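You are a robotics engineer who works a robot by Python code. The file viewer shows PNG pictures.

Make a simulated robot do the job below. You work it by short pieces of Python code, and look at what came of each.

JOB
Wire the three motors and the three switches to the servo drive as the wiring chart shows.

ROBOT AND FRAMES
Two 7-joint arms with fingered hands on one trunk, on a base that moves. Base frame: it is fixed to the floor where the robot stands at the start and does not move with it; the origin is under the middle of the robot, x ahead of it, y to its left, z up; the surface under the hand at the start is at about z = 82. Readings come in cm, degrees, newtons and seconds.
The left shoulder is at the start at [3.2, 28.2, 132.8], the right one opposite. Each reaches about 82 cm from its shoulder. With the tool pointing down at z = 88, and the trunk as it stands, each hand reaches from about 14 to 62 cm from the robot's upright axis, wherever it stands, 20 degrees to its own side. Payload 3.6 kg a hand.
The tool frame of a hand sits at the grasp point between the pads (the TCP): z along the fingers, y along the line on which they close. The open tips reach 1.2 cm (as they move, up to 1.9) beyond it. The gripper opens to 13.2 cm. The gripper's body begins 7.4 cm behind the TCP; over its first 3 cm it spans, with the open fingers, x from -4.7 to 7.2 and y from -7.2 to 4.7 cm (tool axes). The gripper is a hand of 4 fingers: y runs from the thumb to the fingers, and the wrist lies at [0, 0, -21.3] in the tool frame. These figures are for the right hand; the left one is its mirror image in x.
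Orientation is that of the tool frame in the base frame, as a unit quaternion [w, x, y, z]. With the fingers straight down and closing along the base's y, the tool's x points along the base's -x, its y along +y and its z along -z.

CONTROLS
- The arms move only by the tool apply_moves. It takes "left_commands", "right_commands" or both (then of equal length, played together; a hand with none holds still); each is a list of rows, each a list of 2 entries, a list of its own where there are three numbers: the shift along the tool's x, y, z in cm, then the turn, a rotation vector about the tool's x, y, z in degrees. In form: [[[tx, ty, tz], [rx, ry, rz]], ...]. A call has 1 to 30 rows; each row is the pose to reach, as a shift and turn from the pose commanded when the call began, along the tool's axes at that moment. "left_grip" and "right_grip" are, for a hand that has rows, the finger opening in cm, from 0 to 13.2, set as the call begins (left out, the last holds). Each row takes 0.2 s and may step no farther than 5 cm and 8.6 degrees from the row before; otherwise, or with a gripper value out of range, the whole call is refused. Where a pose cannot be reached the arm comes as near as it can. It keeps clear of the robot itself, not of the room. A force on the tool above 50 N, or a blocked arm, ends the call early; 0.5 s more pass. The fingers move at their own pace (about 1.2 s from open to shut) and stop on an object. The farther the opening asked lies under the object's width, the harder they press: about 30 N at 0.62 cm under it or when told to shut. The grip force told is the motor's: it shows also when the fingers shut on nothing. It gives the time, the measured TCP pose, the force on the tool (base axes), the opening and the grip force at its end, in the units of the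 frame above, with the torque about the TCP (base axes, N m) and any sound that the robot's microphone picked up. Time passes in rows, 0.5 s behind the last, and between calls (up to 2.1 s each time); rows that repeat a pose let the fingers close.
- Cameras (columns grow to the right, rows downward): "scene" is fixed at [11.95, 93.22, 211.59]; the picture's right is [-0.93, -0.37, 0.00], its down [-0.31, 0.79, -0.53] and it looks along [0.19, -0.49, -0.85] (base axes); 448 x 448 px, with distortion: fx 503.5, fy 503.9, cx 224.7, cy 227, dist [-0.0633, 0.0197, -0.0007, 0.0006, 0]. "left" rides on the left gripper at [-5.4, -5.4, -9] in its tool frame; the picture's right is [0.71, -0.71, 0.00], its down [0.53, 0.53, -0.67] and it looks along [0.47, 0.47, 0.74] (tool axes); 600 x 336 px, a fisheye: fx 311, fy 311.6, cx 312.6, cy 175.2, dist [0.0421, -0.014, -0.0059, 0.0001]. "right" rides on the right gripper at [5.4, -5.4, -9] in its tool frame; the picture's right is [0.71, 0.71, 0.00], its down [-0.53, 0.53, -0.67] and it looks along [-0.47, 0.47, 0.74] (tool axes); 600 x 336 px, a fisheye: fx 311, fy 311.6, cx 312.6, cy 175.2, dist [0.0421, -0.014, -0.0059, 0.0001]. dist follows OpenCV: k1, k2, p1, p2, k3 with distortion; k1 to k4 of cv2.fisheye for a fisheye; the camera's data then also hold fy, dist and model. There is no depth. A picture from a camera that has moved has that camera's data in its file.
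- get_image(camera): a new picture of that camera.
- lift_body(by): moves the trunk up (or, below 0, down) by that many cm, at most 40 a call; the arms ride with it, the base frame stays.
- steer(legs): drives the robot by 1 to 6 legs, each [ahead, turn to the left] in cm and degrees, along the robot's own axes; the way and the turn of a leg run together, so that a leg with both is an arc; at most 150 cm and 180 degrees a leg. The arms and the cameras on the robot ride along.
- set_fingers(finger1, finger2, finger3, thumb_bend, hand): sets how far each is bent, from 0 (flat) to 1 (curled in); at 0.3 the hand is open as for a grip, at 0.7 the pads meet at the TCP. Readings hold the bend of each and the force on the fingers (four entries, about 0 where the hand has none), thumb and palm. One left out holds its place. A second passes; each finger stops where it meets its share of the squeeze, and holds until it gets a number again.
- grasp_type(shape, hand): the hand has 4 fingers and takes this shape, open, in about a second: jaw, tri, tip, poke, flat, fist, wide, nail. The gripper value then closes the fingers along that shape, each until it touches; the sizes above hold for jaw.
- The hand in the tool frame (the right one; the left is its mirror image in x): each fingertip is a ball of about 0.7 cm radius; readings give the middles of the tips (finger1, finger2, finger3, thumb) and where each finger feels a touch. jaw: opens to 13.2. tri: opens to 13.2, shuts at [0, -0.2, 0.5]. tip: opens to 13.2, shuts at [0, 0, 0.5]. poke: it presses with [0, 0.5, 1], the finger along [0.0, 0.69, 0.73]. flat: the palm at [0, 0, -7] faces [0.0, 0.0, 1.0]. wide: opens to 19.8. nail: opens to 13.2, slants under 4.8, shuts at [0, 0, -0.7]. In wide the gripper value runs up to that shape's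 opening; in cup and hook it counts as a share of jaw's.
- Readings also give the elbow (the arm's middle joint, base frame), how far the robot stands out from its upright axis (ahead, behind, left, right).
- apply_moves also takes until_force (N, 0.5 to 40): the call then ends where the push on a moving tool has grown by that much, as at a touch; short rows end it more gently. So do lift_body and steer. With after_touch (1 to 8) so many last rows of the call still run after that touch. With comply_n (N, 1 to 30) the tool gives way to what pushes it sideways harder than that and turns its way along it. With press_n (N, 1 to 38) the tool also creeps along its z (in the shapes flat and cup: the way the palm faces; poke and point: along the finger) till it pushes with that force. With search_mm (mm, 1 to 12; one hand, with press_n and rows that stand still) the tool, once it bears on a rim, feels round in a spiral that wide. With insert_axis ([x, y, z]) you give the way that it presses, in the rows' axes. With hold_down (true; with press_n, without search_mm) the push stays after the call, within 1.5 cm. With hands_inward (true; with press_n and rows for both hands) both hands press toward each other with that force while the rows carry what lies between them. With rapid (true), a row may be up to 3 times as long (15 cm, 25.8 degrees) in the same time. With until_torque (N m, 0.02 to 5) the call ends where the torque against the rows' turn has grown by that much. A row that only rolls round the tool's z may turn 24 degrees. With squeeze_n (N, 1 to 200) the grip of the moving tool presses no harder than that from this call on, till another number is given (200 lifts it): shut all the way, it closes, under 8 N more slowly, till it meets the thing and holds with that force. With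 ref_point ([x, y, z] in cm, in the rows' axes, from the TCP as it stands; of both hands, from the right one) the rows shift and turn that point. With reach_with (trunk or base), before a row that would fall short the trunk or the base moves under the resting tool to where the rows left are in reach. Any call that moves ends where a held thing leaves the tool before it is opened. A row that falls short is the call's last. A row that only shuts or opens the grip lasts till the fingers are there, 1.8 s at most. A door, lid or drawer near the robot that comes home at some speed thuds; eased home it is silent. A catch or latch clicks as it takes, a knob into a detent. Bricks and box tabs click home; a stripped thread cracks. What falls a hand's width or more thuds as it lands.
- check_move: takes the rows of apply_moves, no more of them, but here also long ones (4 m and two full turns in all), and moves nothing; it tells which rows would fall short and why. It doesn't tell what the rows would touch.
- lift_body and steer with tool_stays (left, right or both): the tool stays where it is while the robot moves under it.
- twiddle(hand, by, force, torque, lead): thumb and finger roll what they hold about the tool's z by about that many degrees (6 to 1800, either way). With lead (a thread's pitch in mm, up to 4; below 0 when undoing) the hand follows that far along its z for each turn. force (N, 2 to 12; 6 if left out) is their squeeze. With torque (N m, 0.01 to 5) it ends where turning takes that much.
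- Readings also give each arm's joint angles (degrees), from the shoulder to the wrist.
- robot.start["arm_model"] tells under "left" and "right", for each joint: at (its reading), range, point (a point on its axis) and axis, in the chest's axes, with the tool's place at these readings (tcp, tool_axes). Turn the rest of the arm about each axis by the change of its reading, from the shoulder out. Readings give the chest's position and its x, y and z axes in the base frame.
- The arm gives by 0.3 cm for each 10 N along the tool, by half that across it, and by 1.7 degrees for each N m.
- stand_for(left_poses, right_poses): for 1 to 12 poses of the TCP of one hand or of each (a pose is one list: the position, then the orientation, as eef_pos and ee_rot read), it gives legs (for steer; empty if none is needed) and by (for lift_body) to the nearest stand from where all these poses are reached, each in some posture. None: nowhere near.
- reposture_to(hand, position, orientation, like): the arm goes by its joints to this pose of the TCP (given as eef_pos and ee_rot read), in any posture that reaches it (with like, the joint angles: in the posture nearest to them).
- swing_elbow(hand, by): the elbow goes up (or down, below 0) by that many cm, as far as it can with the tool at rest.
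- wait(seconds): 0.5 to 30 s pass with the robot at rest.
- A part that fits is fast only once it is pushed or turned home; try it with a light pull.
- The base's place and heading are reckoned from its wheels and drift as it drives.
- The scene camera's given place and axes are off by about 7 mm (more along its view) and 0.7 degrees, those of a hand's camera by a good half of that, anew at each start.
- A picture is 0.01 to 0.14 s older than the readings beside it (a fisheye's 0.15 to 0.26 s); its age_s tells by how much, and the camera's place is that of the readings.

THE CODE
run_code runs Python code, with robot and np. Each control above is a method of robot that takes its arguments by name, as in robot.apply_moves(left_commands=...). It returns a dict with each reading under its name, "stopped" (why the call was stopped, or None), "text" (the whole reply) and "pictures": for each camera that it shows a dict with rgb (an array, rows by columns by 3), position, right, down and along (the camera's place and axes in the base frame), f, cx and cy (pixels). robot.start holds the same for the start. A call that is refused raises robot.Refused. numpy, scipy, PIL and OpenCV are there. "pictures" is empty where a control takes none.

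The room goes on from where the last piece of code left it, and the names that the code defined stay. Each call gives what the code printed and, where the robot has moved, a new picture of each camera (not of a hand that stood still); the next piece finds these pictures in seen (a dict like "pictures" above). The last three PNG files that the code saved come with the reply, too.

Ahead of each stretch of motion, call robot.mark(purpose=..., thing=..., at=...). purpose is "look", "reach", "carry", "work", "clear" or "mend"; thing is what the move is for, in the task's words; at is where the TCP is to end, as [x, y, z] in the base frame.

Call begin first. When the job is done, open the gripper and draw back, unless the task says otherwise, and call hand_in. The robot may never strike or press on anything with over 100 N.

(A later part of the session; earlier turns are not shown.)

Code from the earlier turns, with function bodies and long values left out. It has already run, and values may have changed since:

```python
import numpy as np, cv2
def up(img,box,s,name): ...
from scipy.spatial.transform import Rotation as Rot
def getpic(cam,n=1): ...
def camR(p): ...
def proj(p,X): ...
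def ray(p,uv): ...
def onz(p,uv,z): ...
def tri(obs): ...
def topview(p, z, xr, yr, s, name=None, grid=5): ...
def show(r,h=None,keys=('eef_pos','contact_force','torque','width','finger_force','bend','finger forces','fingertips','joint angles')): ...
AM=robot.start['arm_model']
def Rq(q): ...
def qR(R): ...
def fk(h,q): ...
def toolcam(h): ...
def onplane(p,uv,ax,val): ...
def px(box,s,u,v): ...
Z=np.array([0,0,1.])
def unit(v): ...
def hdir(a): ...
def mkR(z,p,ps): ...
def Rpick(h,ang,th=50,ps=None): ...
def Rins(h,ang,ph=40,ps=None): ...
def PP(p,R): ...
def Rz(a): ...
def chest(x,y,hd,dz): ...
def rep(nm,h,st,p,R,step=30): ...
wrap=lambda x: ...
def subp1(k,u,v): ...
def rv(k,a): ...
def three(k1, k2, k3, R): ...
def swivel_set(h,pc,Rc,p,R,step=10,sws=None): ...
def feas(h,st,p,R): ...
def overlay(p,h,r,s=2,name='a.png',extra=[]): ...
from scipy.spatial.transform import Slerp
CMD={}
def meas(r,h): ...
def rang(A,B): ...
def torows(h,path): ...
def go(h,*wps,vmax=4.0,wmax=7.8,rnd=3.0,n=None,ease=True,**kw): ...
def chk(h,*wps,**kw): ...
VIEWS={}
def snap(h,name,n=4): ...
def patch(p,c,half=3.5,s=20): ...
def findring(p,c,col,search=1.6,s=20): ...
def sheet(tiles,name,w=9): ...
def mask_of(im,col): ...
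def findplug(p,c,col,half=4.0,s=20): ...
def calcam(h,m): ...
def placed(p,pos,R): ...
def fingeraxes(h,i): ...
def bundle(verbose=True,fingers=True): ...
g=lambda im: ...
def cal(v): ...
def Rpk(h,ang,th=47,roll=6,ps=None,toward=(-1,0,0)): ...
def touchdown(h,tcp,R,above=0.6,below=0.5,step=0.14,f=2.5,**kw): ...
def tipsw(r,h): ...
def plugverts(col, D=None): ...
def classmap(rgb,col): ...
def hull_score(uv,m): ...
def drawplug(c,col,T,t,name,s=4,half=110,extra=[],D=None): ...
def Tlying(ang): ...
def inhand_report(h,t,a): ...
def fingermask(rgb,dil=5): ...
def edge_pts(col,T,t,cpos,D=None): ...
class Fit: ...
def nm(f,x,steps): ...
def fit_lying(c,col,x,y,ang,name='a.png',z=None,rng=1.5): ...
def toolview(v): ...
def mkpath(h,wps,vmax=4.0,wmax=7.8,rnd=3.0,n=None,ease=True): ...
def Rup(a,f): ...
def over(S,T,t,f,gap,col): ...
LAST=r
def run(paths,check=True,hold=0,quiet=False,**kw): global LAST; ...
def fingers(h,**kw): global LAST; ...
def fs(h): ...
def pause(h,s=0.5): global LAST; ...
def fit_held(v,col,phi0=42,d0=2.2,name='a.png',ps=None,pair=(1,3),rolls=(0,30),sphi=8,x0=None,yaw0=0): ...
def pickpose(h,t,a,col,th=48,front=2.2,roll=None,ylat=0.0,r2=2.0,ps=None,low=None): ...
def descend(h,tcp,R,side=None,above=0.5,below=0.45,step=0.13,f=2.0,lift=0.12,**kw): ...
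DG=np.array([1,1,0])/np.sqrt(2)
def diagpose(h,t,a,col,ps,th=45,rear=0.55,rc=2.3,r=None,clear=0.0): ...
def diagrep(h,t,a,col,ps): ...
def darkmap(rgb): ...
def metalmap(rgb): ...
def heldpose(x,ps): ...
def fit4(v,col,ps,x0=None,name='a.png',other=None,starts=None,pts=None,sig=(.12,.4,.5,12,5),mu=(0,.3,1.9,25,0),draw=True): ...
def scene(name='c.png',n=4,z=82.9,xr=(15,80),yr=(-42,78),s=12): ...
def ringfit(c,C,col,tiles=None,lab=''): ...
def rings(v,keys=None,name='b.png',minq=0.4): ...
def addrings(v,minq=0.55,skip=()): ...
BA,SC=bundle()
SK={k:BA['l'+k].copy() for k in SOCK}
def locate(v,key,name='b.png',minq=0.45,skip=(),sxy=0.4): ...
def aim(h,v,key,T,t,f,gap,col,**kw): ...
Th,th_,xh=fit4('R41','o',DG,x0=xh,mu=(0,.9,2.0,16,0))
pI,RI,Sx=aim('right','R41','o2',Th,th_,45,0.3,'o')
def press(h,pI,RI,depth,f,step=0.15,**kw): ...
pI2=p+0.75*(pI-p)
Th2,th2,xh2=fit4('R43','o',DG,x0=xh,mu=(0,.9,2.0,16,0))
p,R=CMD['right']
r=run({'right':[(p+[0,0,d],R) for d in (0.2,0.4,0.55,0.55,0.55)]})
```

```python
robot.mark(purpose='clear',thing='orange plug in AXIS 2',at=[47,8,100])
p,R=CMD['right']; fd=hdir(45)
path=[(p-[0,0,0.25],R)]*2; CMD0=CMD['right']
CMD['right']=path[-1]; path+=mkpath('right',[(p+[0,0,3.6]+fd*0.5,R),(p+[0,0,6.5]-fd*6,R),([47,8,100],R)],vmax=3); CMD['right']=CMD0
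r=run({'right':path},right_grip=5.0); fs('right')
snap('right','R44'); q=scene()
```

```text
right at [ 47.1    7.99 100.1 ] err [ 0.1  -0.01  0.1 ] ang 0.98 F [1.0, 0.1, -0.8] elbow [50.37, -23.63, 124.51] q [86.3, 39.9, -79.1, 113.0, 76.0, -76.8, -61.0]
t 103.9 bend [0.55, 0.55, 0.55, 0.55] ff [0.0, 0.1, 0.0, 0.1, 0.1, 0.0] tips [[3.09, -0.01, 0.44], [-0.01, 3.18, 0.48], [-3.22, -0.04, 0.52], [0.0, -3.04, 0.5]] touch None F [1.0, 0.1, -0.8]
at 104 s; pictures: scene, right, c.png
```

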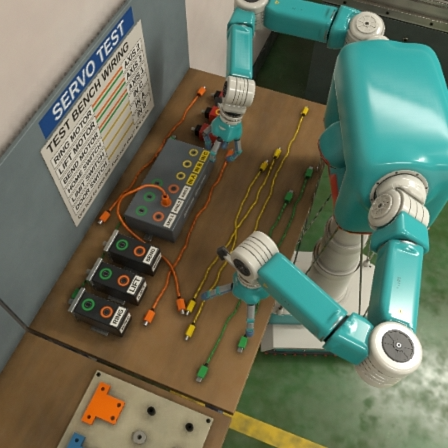

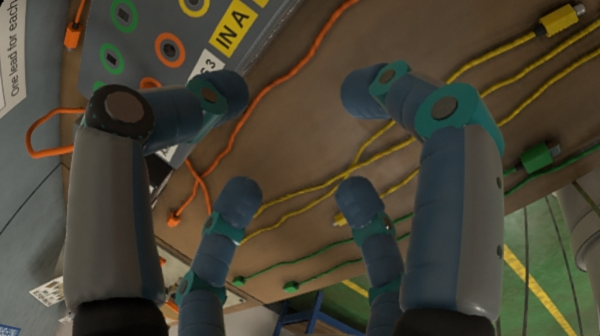

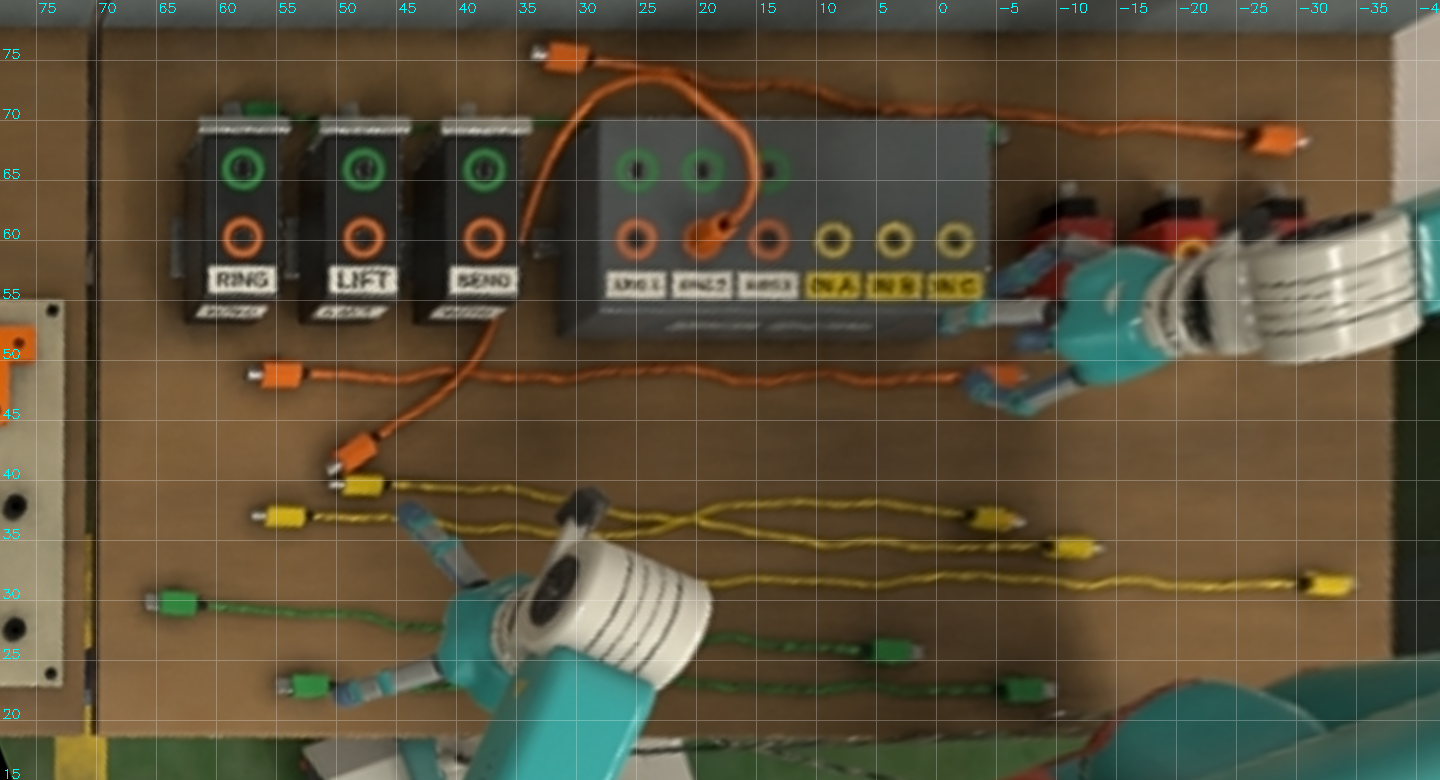

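```python
def pts_on(c,uvs,z): return [onz(c,u,z).round(1).tolist() for u in uvs]
c0=cal('R0'); s0=BA['st0']
print('drive top corners',[(Rz(s0[2])@onz(c0,px((140,40),5,*u),88.93)+[s0[0],s0[1],0]).round(1).tolist() for u in [(505,62),(208,412),(905,893),(1228,683)]])
print('wall foot',[(Rz(s0[2])@onz(c0,px((0,0),2.5,*u),82)+[s0[0],s0[1],0]).round(1).tolist() for u in [(45,72),(300,275),(960,685)]])
print('HOME plunger',[(Rz(s0[2])@onz(c0,px((0,0),2.5,*u),84.3)+[s0[0],s0[1],0]).round(1).tolist() for u in [(373,150),(380,137)]])
print('O3b',BA['lO3b'],'G3b',BA['lG3b'])
t=np.array([68.3,-28.2,83])+1.5*hdir(-94)
tcp,Rd=diagpose('right',t,-94,'o',-DG,r=2.85,clear=0.15); print(tcp)
pc=np.array(LAST['chest position']); Rc=np.array(LAST['chest axes']).T
d,res=swivel_set('right',pc,Rc,tcp,Rd,30); print(d,[(sw,qq.round(0).tolist()) for sw,qq,e,ok in res if ok])
p,R=CMD['right']; print(rang(R,Rd))
chk('right',([56,-12,100],Slerp([0,1],Rot.from_matrix([R,Rd]))(0.6).as_matrix()),(tcp+[0,1,8],Rd),(tcp,Rd))
```

```text
drive top corners [[51.9, 0.3, 88.9], [66.8, 0.1, 88.9], [67.1, 30.7, 88.9], [51.9, 30.7, 88.9]]
wall foot [[77.4, -38.2, 82.0], [78.3, -10.4, 82.0], [77.5, 68.3, 82.0]]
HOME plunger [[64.2, -9.8, 84.3], [63.1, -9.9, 84.3]]
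O3b [ 68.33085848 -27.87933624  83.04885976] G3b [68.75062857 -3.15673918 82.79626777]
[ 68.31918127 -27.92569508  84.68855339]
58.05308369567508 [(-90, [48.0, 10.0, 17.0, 42.0, -44.0, -103.0, -32.0]), (-60, [48.0, 20.0, -12.0, 42.0, -13.0, -108.0, -22.0]), (-30, [53.0, 29.0, -40.0, 42.0, 19.0, -108.0, -10.0]), (0, [61.0, 35.0, -71.0, 42.0, 49.0, -101.0, -0.0]), (30, [72.0, 36.0, -103.0, 42.0, 77.0, -91.0, 5.0]), (60, [82.0, 31.0, -133.0, 42.0, 105.0, -80.0, 5.0])]
134.59556133538405
23 every row is in reach
right fingertips at the last pose, as now bent (base frame): [[66.3, -26.5, 82.9], [70.8, -26.8, 82.9], [70.6, -29.9, 86.1], [66.1, -29.6, 86.1]]
at 104 s; pictures: scene
```

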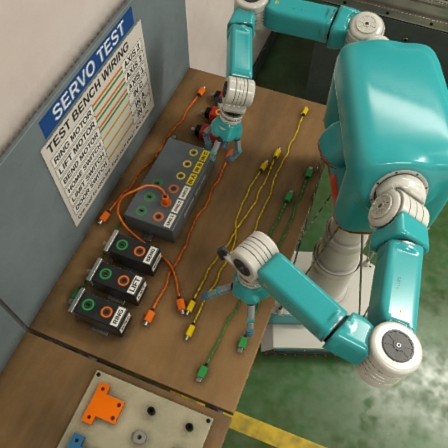

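```python
import inspect
c=scene('c.png')
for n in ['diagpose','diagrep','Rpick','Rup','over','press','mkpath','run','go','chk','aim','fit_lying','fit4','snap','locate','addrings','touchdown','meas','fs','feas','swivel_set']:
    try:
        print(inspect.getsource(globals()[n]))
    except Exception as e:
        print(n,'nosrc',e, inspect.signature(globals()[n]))
```

```text
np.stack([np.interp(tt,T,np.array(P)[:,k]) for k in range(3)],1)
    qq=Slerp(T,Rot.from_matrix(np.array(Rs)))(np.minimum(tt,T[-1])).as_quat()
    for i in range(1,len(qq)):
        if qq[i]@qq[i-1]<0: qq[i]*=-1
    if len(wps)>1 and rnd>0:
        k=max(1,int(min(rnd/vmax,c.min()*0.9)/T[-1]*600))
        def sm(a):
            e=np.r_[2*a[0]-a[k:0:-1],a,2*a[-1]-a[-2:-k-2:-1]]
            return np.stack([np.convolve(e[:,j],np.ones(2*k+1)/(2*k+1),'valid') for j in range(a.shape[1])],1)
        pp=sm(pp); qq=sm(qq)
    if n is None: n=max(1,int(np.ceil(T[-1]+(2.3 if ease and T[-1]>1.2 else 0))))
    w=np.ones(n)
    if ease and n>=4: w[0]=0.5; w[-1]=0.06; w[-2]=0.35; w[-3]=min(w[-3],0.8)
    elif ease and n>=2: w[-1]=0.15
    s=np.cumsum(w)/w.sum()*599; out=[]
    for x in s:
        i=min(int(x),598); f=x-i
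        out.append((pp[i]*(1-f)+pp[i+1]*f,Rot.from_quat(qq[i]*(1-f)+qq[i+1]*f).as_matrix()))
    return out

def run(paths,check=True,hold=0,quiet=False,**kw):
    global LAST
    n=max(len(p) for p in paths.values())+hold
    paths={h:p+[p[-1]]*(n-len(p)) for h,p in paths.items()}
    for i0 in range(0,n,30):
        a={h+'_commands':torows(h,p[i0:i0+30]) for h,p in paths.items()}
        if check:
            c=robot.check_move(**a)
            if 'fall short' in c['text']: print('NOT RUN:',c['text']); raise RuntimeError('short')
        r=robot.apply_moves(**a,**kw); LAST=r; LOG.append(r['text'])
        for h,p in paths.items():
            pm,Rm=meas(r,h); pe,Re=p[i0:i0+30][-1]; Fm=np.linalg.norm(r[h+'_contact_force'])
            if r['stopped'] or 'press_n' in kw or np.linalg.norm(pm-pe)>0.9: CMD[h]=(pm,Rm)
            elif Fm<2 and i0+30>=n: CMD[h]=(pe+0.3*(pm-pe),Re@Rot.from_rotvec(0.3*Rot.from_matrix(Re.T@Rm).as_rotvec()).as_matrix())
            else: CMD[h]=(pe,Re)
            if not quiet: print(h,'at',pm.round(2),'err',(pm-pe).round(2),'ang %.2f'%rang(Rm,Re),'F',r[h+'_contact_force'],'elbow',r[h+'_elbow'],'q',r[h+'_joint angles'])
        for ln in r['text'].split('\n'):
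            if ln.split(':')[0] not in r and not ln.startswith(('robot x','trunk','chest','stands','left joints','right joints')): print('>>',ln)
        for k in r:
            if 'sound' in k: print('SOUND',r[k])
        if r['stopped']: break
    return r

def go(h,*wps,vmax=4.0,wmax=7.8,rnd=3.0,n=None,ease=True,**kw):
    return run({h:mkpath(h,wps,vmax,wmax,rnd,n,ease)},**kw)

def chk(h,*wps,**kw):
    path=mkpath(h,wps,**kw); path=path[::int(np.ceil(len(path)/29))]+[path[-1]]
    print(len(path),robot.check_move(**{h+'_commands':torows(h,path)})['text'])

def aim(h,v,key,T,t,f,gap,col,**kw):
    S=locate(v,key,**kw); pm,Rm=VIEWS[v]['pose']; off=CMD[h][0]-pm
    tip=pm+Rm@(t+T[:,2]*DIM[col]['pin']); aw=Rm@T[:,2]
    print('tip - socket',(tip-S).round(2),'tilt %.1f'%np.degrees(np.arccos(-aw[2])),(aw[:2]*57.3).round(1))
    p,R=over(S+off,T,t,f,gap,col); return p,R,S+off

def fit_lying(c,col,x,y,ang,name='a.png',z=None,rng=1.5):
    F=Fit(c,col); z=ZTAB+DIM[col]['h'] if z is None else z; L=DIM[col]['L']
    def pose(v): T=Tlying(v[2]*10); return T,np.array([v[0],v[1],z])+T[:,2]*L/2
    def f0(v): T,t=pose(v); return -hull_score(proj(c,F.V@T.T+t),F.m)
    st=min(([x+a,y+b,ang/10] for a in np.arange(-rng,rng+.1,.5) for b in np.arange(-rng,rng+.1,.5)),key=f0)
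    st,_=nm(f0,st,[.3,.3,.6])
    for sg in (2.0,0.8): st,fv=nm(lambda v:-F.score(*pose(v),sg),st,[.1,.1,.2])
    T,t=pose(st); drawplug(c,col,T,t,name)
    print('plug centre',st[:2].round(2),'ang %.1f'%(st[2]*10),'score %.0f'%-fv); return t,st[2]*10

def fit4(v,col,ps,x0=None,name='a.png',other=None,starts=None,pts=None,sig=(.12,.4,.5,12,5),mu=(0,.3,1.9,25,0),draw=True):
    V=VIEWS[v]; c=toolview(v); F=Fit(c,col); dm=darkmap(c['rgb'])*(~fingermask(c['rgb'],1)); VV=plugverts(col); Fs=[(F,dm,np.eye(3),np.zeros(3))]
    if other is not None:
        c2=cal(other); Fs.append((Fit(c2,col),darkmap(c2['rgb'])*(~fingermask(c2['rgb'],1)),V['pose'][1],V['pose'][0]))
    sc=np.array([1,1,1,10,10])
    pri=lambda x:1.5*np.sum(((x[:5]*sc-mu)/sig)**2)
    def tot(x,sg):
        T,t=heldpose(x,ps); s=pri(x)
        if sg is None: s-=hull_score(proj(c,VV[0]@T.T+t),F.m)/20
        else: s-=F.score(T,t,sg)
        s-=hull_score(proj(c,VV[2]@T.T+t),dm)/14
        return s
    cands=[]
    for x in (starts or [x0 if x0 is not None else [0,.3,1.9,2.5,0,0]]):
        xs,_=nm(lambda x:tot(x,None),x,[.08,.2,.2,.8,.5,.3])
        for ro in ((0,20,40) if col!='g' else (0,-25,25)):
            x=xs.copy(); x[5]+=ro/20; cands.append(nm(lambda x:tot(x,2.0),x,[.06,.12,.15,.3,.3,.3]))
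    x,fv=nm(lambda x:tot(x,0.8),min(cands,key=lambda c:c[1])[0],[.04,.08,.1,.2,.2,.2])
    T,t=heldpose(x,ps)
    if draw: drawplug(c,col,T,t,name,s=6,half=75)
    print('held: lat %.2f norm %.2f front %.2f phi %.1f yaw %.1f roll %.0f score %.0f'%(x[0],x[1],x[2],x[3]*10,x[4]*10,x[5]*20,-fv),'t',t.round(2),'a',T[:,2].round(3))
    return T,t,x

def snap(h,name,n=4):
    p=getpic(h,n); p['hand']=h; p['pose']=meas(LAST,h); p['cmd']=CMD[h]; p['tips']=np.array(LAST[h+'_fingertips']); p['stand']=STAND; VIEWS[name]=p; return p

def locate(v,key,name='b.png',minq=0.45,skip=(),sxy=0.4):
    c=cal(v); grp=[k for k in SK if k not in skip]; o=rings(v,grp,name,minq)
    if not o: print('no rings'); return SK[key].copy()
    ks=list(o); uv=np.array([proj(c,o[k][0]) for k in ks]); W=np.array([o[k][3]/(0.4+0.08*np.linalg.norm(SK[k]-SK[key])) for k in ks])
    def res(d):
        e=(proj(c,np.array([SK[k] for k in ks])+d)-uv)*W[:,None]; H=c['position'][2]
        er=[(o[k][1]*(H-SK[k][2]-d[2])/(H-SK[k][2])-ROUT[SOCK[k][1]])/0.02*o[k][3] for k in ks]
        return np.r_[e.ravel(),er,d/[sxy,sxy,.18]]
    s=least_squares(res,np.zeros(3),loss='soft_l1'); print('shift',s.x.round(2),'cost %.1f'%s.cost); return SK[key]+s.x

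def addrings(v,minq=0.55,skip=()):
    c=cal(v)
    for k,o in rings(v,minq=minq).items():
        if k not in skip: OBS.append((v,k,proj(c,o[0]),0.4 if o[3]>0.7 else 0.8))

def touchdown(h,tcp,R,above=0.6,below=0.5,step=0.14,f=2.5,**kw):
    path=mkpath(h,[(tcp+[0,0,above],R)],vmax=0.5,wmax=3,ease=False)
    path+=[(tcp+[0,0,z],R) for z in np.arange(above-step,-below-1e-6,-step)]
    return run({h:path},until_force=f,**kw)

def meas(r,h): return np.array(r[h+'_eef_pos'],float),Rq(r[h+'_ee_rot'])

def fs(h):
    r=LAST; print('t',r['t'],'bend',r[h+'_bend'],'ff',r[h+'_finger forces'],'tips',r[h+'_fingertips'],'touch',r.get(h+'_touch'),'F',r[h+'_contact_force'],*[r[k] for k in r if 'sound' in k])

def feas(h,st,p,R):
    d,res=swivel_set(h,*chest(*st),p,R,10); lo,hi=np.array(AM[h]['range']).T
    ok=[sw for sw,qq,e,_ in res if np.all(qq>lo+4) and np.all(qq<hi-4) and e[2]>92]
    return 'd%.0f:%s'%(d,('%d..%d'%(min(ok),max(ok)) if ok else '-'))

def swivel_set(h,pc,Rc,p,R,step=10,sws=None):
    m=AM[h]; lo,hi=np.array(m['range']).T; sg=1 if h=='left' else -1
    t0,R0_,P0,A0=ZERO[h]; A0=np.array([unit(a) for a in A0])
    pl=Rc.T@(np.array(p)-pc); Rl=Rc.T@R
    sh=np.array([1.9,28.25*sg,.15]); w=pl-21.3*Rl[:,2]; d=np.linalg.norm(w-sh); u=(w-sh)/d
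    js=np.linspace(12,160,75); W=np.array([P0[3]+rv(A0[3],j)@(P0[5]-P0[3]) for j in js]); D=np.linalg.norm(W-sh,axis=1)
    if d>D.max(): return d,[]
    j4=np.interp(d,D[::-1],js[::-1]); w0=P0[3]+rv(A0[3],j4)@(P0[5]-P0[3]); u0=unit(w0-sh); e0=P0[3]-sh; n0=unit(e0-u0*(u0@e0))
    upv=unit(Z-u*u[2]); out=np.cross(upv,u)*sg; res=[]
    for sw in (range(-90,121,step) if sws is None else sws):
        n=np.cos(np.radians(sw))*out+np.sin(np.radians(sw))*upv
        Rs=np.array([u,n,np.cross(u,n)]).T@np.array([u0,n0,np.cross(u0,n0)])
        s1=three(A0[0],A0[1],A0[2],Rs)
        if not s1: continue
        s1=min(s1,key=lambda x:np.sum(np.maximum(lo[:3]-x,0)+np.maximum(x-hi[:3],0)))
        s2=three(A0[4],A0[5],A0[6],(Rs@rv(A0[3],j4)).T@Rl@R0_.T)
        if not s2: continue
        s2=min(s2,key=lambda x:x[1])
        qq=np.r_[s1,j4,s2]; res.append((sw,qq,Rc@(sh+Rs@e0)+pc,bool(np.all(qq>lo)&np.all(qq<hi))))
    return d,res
at 104 s; pictures: c.png
```

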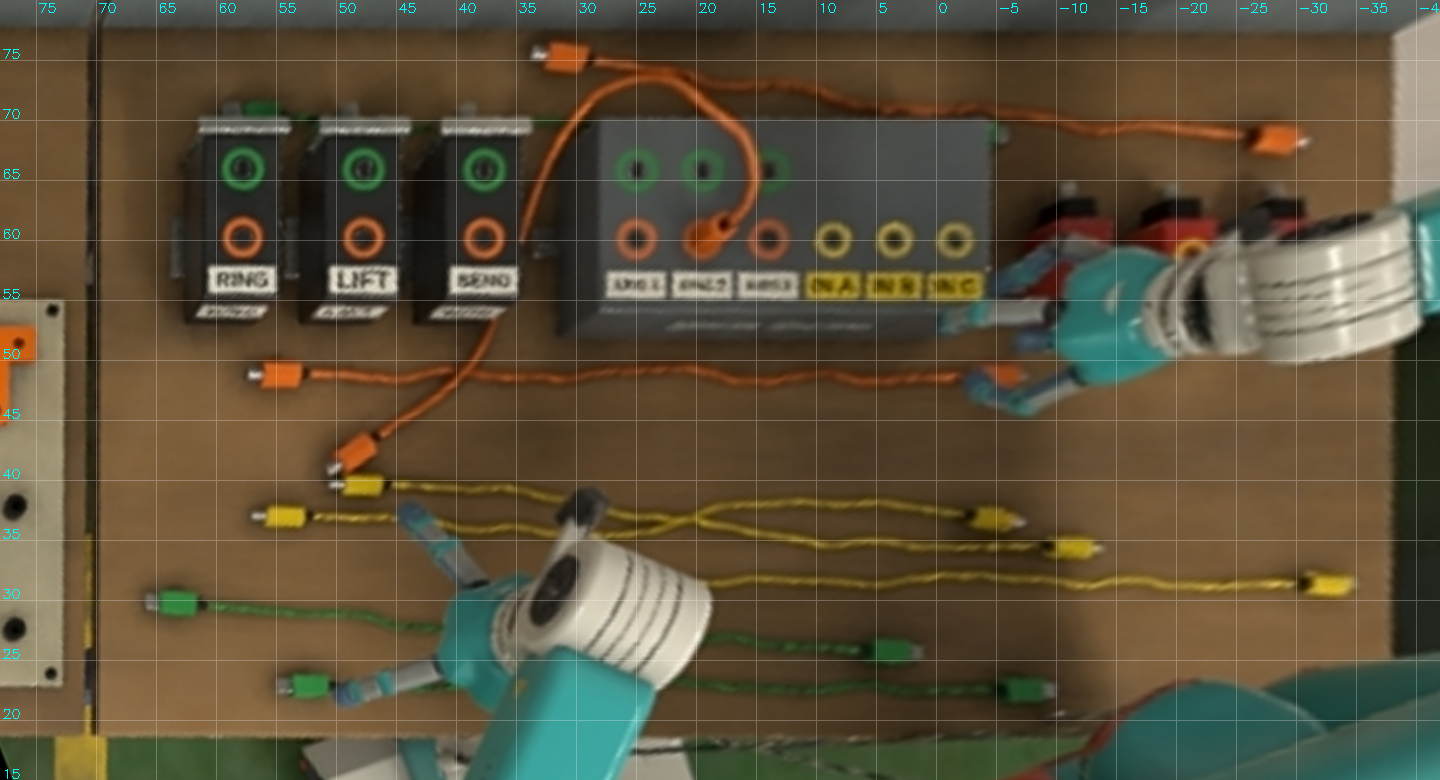

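```python
st=(5.88,-0.43,20.2,-11)
T0,t0=heldpose([0.1,0.95,2.05,1.7,0,0],-DG)
def qs(h,p,R,st_=None):
    d,res=swivel_set(h,*chest(*(st_ or st)),np.array(p,float),R,10); lo,hi=np.array(AM[h]['range']).T
    ok=[(sw,qq) for sw,qq,e,_ in res if np.all(qq>lo+4) and np.all(qq<hi-4) and e[2]>92]
    return 'd%.0f '%d+(('sw %d..%d q %s'%(ok[0][0],ok[-1][0],ok[len(ok)//2][1].round(0))) if ok else '-')
print(AM['right']['range'])
for f in range(-180,180,30):
    p,R=over(SK['o3'],T0,t0,f,0.4,'o'); print('f',f,qs('right',p,R))
t=np.array([68.3,-28.2,83])+1.5*hdir(-94); tcp,Rd=diagpose('right',t,-94,'o',-DG,r=2.85,clear=0.15)
print('pick',tcp,qs('right',tcp,Rd))
for p in ([62,-22,105],[58,-20,125],[55,-20,140],[50,-22,150],[45,-25,148]):
    for a,th in ((-94,45),(-70,60),(-50,75),(-30,90),(0,90),(-60,90)):
        print(p,a,th,qs('right',p,Rpick('right',a,th,-DG)))
```

```text
[[-66.0, 170.0], [-23.0, 147.0], [-147.0, 147.0], [2.0, 144.0], [-164.0, 164.0], [-115.0, 115.0], [-172.0, 172.0]]
f -180 d64 -
f -150 d66 -
f -120 d66 -
f -90 d65 -
f -60 d62 -
f -30 d58 sw -80..70 q [ 87.   1. -77.  42.  71. -88. 154.]
f 0 d55 sw -80..80 q [ 84.  12. -77.  62.  68. -82. 133.]
f 30 d52 sw -90..80 q [ 82.  19. -77.  71.  70. -74. 105.]
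f 60 d52 sw -90..70 q [ 75.  21. -68.  71.  70. -73.  69.]
f 90 d54 sw -90..60 q [ 76.  21. -67.  63.  82. -72.  29.]
f 120 d58 sw -90..50 q [ 76.  14. -57.  46.  83. -81. -13.]
f 150 d61 -
pick [ 68.31918127 -27.92569508  84.68855339] d57 sw -90..60 q [  63.   40.  -81.   50.   59. -100.    6.]
[62, -22, 105] -94 45 d48 sw 30..60 q [ 113.   47. -129.   84.  108.  -97.   20.]
[62, -22, 105] -70 60 d43 sw 40..60 q [ 113.   45. -128.  100.   88. -100.   19.]
[62, -22, 105] -50 75 d38 sw -90..60 q [ 110.   44. -130.  114.   66. -107.   23.]
[62, -22, 105] -30 90 d33 sw -60..-40 q [ 14.  32. -31. 124. -56. -99. -69.]
[62, -22, 105] 0 90 d28 sw -60..50 q [ 20.  73. -53. 136. -35. -86. -35.]
[62, -22, 105] -60 90 d43 sw -90..-70 q [  22.    4.  -13.  100.  -86. -102.  -75.]
[58, -20, 125] -94 45 d49 sw 60..60 q [ 141.   45. -139.   81.  123. -111.    5.]
[58, -20, 125] -70 60 d43 sw 60..60 q [ 145.   46. -135.  100.  105. -107.    0.]
[58, -20, 125] -50 75 d35 sw -90..70 q [ 147.   48. -134.  120.   86. -105.    3.]
[58, -20, 125] -30 90 d27 sw -90..60 q [  38.   11.  -13.  138.  -62. -104. -119.]
[58, -20, 125] 0 90 d20 -
[58, -20, 125] -60 90 d38 sw -90..-80 q [  45.   -1.   -8.  113.  -94. -103. -111.]
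[55, -20, 140] -94 45 d55 -
[55, -20, 140] -70 60 d48 -
[55, -20, 140] -50 75 d40 sw -90..-90 q [  82.   -8.   13.  108.  -94. -105. -139.]
[55, -20, 140] -30 90 d31 sw -90..50 q [  71.   -1.    3.  130.  -69. -104. -147.]
[55, -20, 140] 0 90 d25 -
[55, -20, 140] -60 90 d40 sw -90..-70 q [  71.   -3.    1.  108.  -98.  -99. -131.]
[50, -22, 150] -94 45 d58 -
[50, -22, 150] -70 60 d51 -
[50, -22, 150] -50 75 d43 sw -90..-80 q [ 101.    0.   14.   99.  -95. -111. -150.]
[50, -22, 150] -30 90 d35 sw -90..-80 q [  95.   -2.   12.  121.  -75. -105. -162.]
[50, -22, 150] 0 90 d31 sw -10..40 q [ 18. 125.  45. 130.  71. -85. -58.]
[50, -22, 150] -60 90 d42 sw -90..-70 q [  90.   -3.    9.  103. -101.  -96. -144.]
[45, -25, 148] -94 45 d52 -
[45, -25, 148] -70 60 d46 -
[45, -25, 148] -50 75 d39 sw -90..-80 q [ 101.   -4.   15.  112. -102. -107. -162.]
[45, -25, 148] -30 90 d30 -
[45, -25, 148] 0 90 d27 sw -10..30 q [ 51. 124.  21. 138.  79. -87. -59.]
[45, -25, 148] -60 90 d37 sw -90..-60 q [  88.    2.    3.  117. -100. -101. -157.]
at 104 s; pictures: none, as the robot has not moved
```

```python
def qs2(h,p,R,st_=None,sws=(-30,0,30)):
    d,res=swivel_set(h,*chest(*(st_ or st)),np.array(p,float),R,sws=sws); lo,hi=np.array(AM[h]['range']).T
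    return 'd%.0f '%d+' '.join('%d:%s%s'%(sw,qq.round(0).astype(int).tolist(),'' if np.all(qq>lo+4) and np.all(qq<hi-4) else '!') for sw,qq,e,_ in res)
for p,a,th in (([68,-27,92],-85,48),([68,-24,103],-55,60),([68,-22,115],-30,75),([68,-20,128],-10,95),([66,-20,140],0,110),([60,-20,150],5,125),([48,-24,152],5,135),([48,-24,140],5,120),([50,-18,125],10,90),([53,-5,112],20,55),([56,10,100],30,25)):
    print(p,a,th,qs2('right',p,Rpick('right',a,th,-DG)))
```

```text
[68, -27, 92] -85 48 d53 -30:[47, 37, -38, 70, 16, -123, -15]! 0:[62, 47, -70, 70, 48, -113, 2]! 30:[81, 48, -105, 70, 75, -98, 10]
[68, -24, 103] -55 60 d43 -30:[45, 43, -37, 100, -2, -127, -43]! 0:[66, 56, -69, 100, 32, -121, -16]! 30:[94, 57, -108, 100, 58, -104, 2]
[68, -22, 115] -30 75 d35 -30:[43, 49, -31, 121, -12, -118, -67]! 0:[67, 67, -63, 121, 16, -117, -37]! 30:[107, 68, -111, 121, 38, -104, -11]
[68, -20, 128] -10 95 d31 -30:[43, 56, -20, 130, -11, -96, -77] 0:[67, 78, -54, 130, 3, -98, -49] 30:[-56, 135, 61, 130, 16, -93, -21]
[66, -20, 140] 0 110 d30 -30:[47, 64, -11, 131, -4, -80, -78] 0:[72, 88, -48, 131, 2, -81, -50] 30:[-28, 129, 41, 131, 7, -79, -21]
[60, -20, 150] 5 125 d30 -30:[54, 70, -8, 133, -3, -74, -77] 0:[83, 94, -49, 133, -1, -75, -48] 30:[-2, 129, 24, 133, 1, -75, -18]
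[48, -24, 152] 5 135 d21 -30:[43, 80, 13, 150, 3, -81, -74]! 0:[122, 111, -78, 150, 2, -79, -43]! 30:[45, 136, -13, 150, 1, -79, -13]!
[48, -24, 140] 5 120 d14 -30:[27, 75, 18, 160, 6, -89, -73]! 0:[152, 115, -119, 160, 6, -85, -43]! 30:[42, 132, -20, 160, 3, -83, -13]!
[50, -18, 125] 10 90 d12 -30:[39, 59, -12, 160, 9, -107, -76]! 0:[60, 85, -39, 160, 18, -100, -46]! 30:[-32, 127, 47, 160, 21, -90, -17]!
[53, -5, 112] 20 55 d24 -30:[50, 44, -34, 145, 29, -114, -67]! 0:[75, 63, -61, 145, 42, -97, -42]! 30:[117, 67, -105, 145, 47, -76, -21]!
[56, 10, 100] 30 25 d43 -30:[62, 26, -48, 99, 46, -99, -77] 0:[82, 37, -73, 99, 64, -80, -64] 30:[105, 38, -102, 99, 80, -57, -56]
at 104 s; pictures: none, as the robot has not moved
```

```python
t=np.array([68.3,-28.2,83])+1.5*hdir(-94); tcp,Rd=diagpose('right',t,-94,'o',-DG,r=2.85,clear=0.15)
Rm=Slerp([0,1],Rot.from_matrix([CMD['right'][1],Rd]))(0.6).as_matrix()
robot.mark(purpose='reach',thing='orange lead for LIFT - AXIS 3',at=tcp.round(1).tolist())
r=go('right',(np.array([56,-12,100.]),Rm),(tcp+[0,1,7],Rd),right_grip=4.5,hold=1)
snap('right','R45'); c=cal('R45')
t,a=fit_lying(c,'o',68.3,-28.2,-94,'a.png')
up(g(c['rgb']),(0,0,600,336),2,'b.png')
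```

```text
right at [ 68.34 -26.73  91.7 ] err [0.02 0.2  0.01] ang 0.64 F [-0.8, 0.8, 0.5] elbow [49.83, -28.52, 119.88] q [77.6, 46.0, -99.5, 61.2, 76.8, -99.2, 10.6]
plug centre [ 68.52 -27.91] ang -96.3 score 33
at 108 s; pictures: scene, right, a.png, b.png
```

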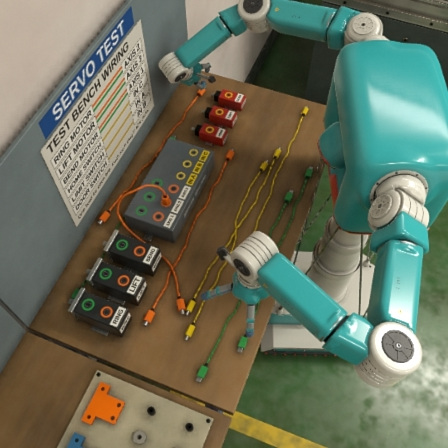

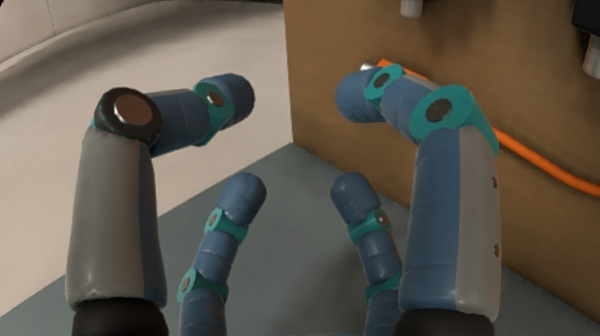

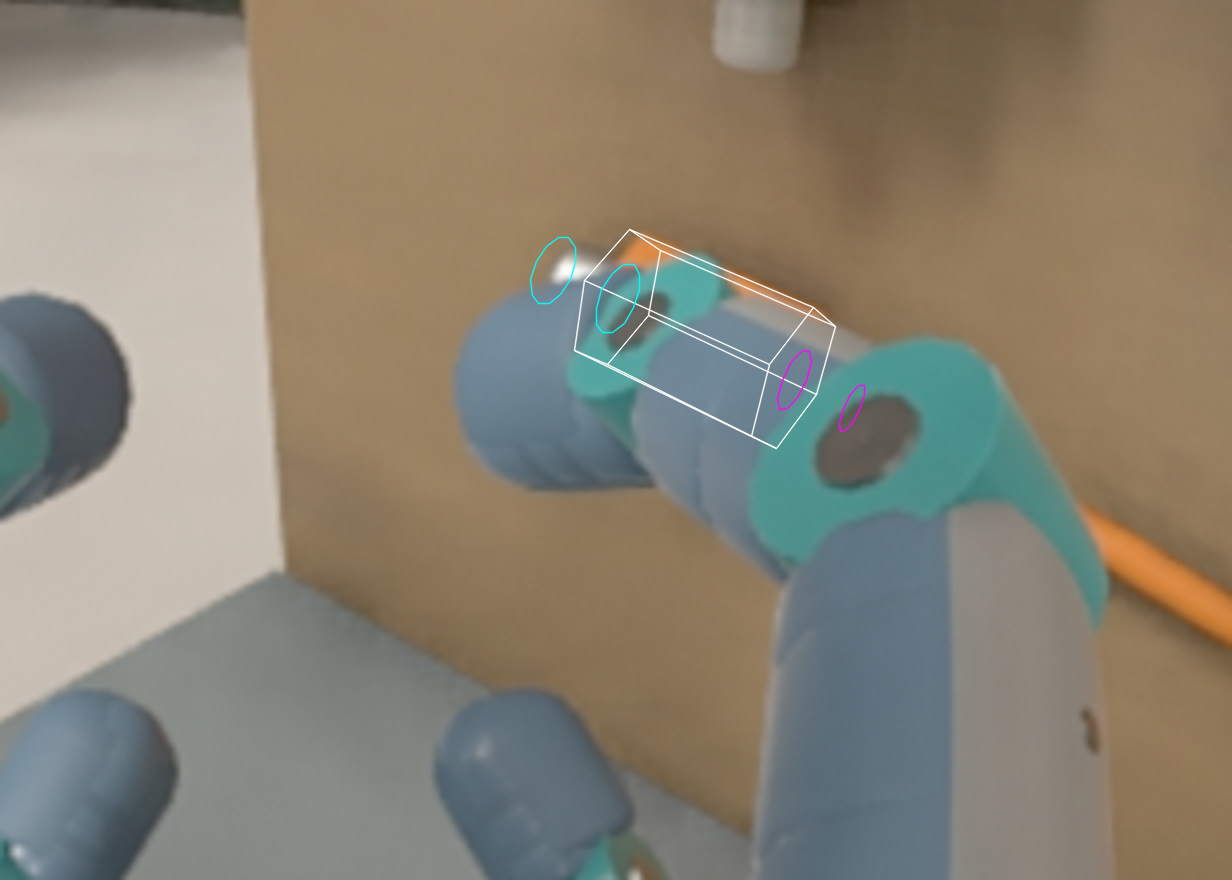

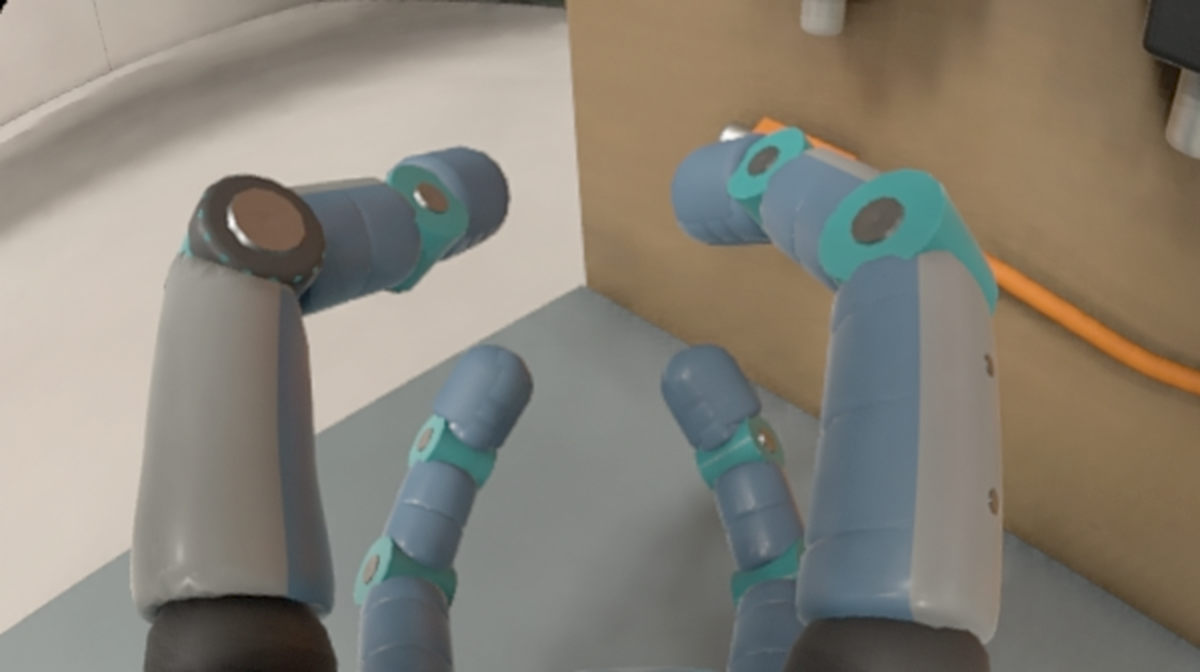

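```python
for uv in ((411,16),(593,76)): print(onz(c,uv,84.0).round(2))
t=np.array([68.4,-27.9,83])+1.5*hdir(-95); tcp,Rd=diagpose('right',t,-95,'o',-DG,r=2.85,clear=0.15)
r=go('right',(tcp+[0,0,2.0],Rd),vmax=2.5,hold=1)
snap('right','R46'); c=cal('R46')
t,a=fit_lying(c,'o',68.4,-27.9,-95,'a.png')
```

```text
[ 64.43 -26.94  84.  ]
[ 64.54 -18.57  84.  ]
right at [ 68.59 -27.64  86.83] err [ 0.17 -0.01  0.14] ang 0.40 F [-0.1, -0.2, 0.4] elbow [49.54, -27.6, 116.18] q [72.3, 41.5, -99.3, 52.8, 75.0, -94.7, 9.5]
plug centre [ 68.39 -27.64] ang -96.6 score 125
at 109 s; pictures: scene, right, a.png
```

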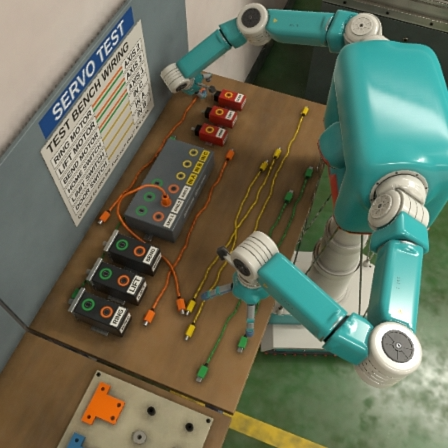

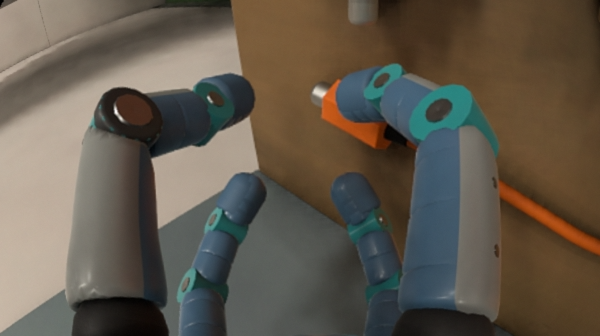

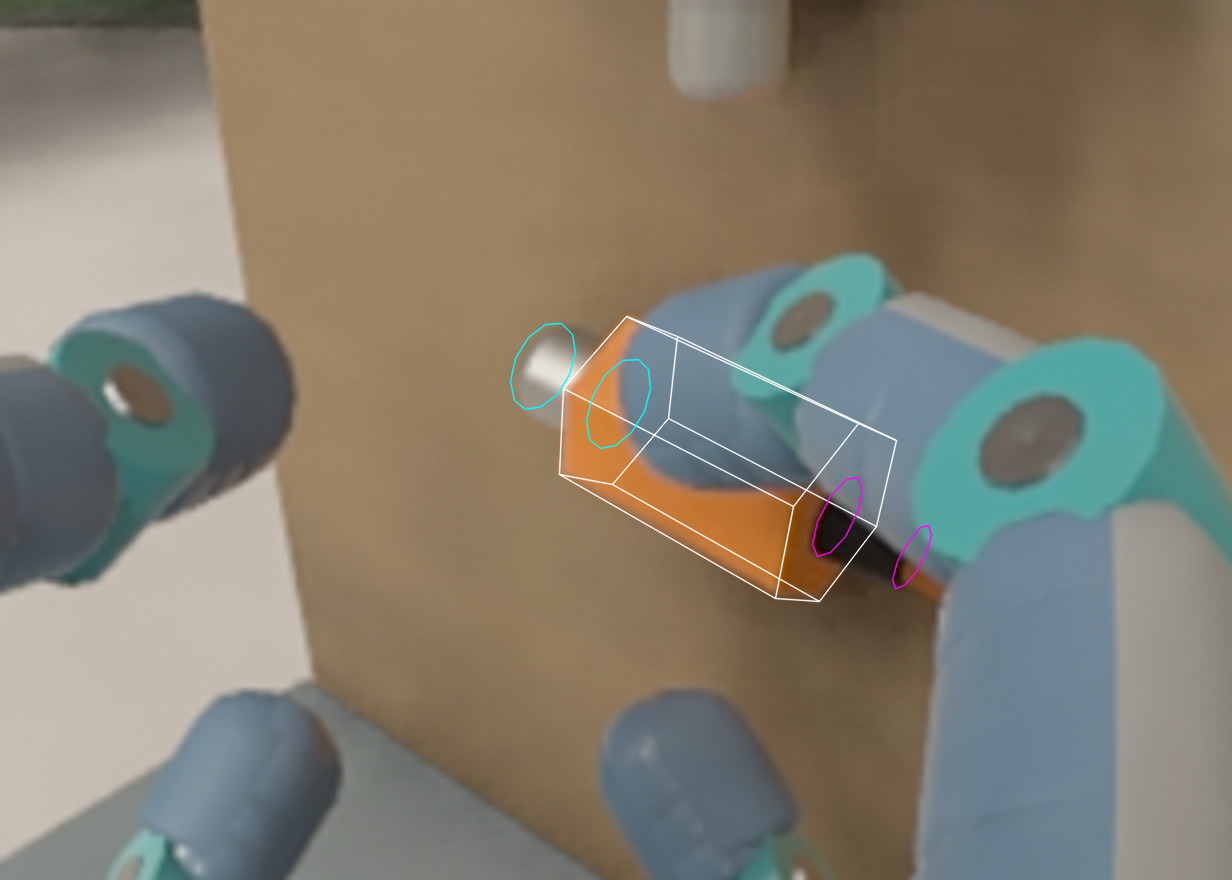

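```python
def heard(r):
    for ln in r['text'].split('\n'):
        if 'heard' in ln: print('HEARD',ln)
def descend(h,v,t,a,col,ps,r_=2.9,clear=0.15,rear=0.55,rc=2.3,th=45):
    off=CMD[h][0]-VIEWS[v]['pose'][0]; off[2]=0
    tcp,R=diagpose(h,t+off,a,col,ps,r=r_,clear=clear,rear=rear,rc=rc,th=th)
    r=go(h,(tcp,R),vmax=1.2,wmax=4,until_force=6); diagrep(h,t,a,col,ps); print('tips z',tipsw(r,h)[:,2].round(2)); return r
def closeup(h,g1=3.4,d1=0.2,d2=0.38,sq=20,g2=0.5):
    p,R=CMD[h]
    r=run({h:[(p-d1*Z,R),(p-d2*Z,R)]},**{h+'_grip':g1},squeeze_n=sq,quiet=True); fs(h)
    p,R=CMD[h]
    r=run({h:[(p,R)]*3},**{h+'_grip':g2},quiet=True); fs(h); return r
r=descend('right','R46',t,a,'o',-DG); fs('right')
snap('right','R47'); c=cal('R47'); t,a=fit_lying(c,'o',68.4,-27.7,-96,'a.png',rng=0.5); diagrep('right',t,a,'o',-DG)
```

```text
right at [ 68.32 -27.31  84.79] err [0.02 0.04 0.08] ang 0.67 F [0.6, -0.2, -0.2] elbow [49.04, -25.78, 114.48] q [70.1, 37.7, -98.8, 46.2, 75.1, -93.9, 8.5]
rear tips from rear end 0.53, plug left of middle by 0.10, heading off 0.5
tips z [83.1  82.85 85.95 85.88]
t 110.9 bend [0.57, 0.57, 0.57, 0.57] ff [0.0, 0.0, 0.0, 0.0, 0.1, 0.1] tips [[2.83, -0.07, 0.46], [0.11, 2.92, 0.56], [-2.95, -0.01, 0.44], [0.02, -2.92, 0.56]] touch None F [0.6, -0.2, -0.2]
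plug centre [ 68.48 -27.62] ang -97.1 score 271
rear tips from rear end 0.56, plug left of middle by 0.20, heading off 0.0
at 111 s; pictures: scene, right, a.png
```

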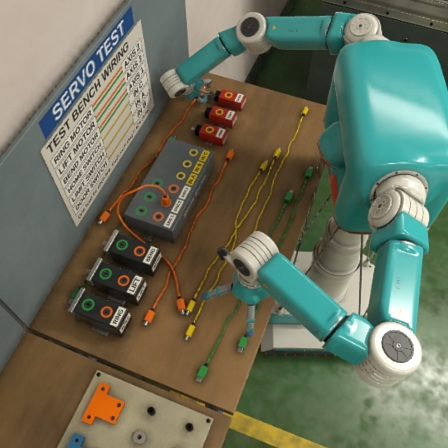

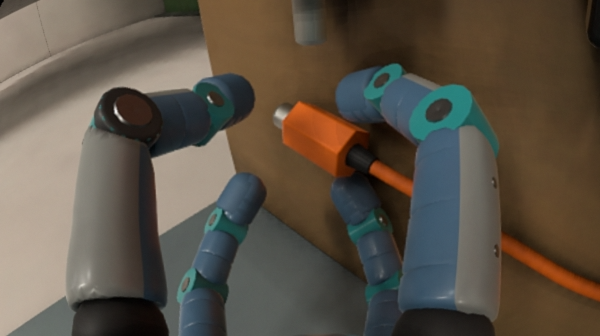

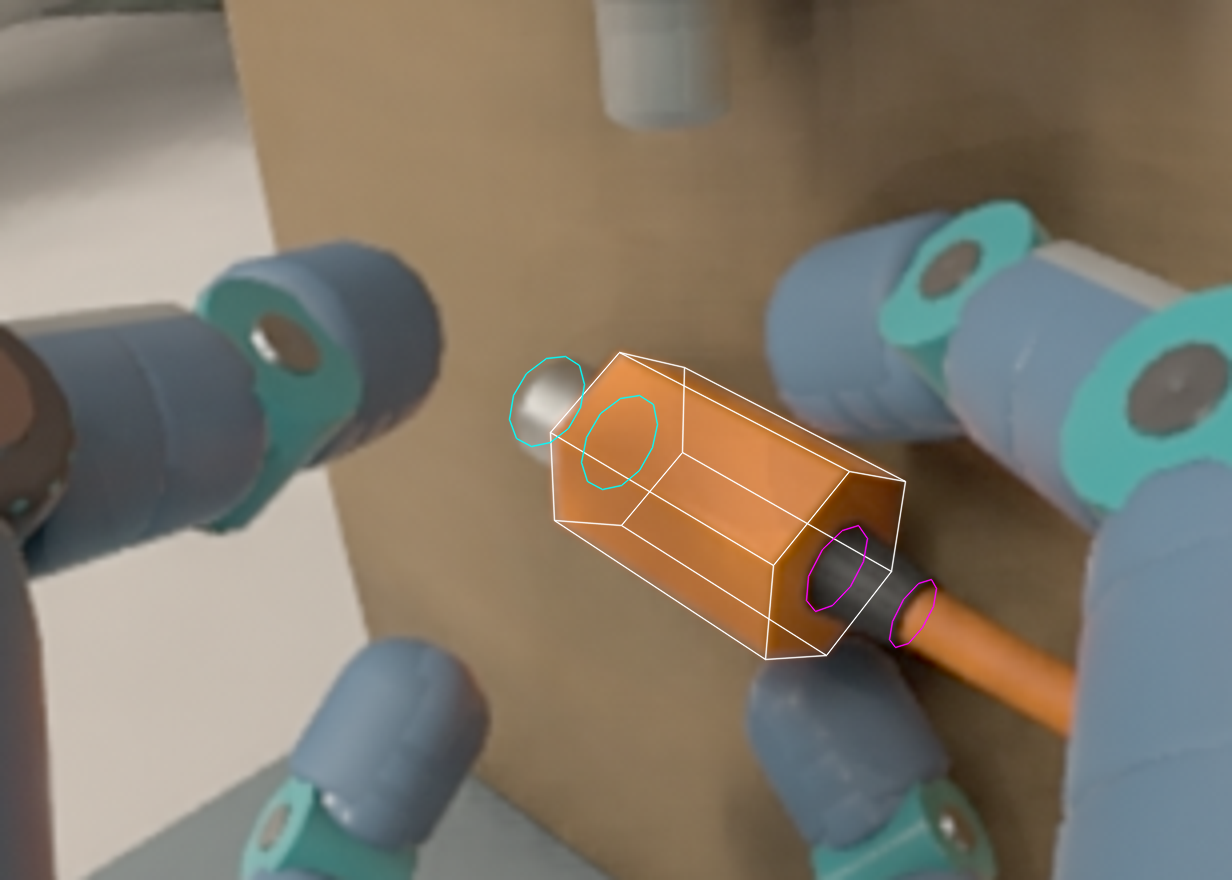

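```python
CMD['right']=CMD['right']
r=closeup('right')
p,R=CMD['right']
robot.mark(purpose='carry',thing='orange lead for LIFT - AXIS 3, out from behind the drive',at=[71,-12,151])
r=go('right',(p+[0.3,0.5,4],R),vmax=1.5,hold=1); fs('right')
snap('right','R48'); T,tt,xh=fit4('R48','o',-DG,x0=[0.1,0.95,2.05,1.7,0,0],mu=(0,.9,2.0,18,0))
```

```text
t 111.8 bend [0.6, 0.61, 0.63, 0.61] ff [1.5, 1.5, 0.0, 0.0, 0.0, 0.0] tips [[2.38, -0.02, 0.5], [-0.01, 2.25, 0.49], [-1.94, 0.0, 0.37], [0.01, -1.99, 0.46]] touch [[2.0, 0.33, 0.34], [0.48, 1.94, 0.5], None, None] F [-0.1, 0.3, -0.4]
t 113.6 bend [0.62, 0.64, 0.73, 0.66] ff [20.4, 17.5, 14.3, 0.0, 0.0, 0.0] tips [[2.1, -0.03, 0.4], [0.09, 1.79, 0.31], [-0.65, 0.0, -0.15], [0.02, -0.62, -0.11]] touch [[1.81, 0.1, 0.45], [0.08, 1.49, 0.28], [-0.33, -0.15, 0.28], None] F [1.4, -0.3, 2.4]
right at [ 68.61 -26.8   88.4 ] err [0.06 0.04 0.02] ang 0.23 F [-0.3, -0.2, -0.1] elbow [49.75, -26.7, 117.19] q [74.2, 41.1, -100.0, 52.2, 77.3, -96.5, 10.3]
t 115.3 bend [0.62, 0.64, 0.73, 0.66] ff [20.6, 17.0, 12.8, 0.0, 0.0, 0.0] tips [[2.1, -0.03, 0.4], [0.09, 1.79, 0.31], [-0.65, 0.0, -0.15], [0.02, -0.62, -0.11]] touch [[1.72, 0.15, 0.46], [0.1, 1.42, 0.21], [-0.28, -0.08, 0.3], None] F [-0.3, -0.2, -0.1]
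held: lat -0.01 norm 0.92 front 2.01 phi 30.6 yaw 3.0 roll 64 score 188 t [-0.09 -0.23  2.7 ] a [-0.323 -0.396  0.86 ]
at 115 s; pictures: scene, right, a.png
```

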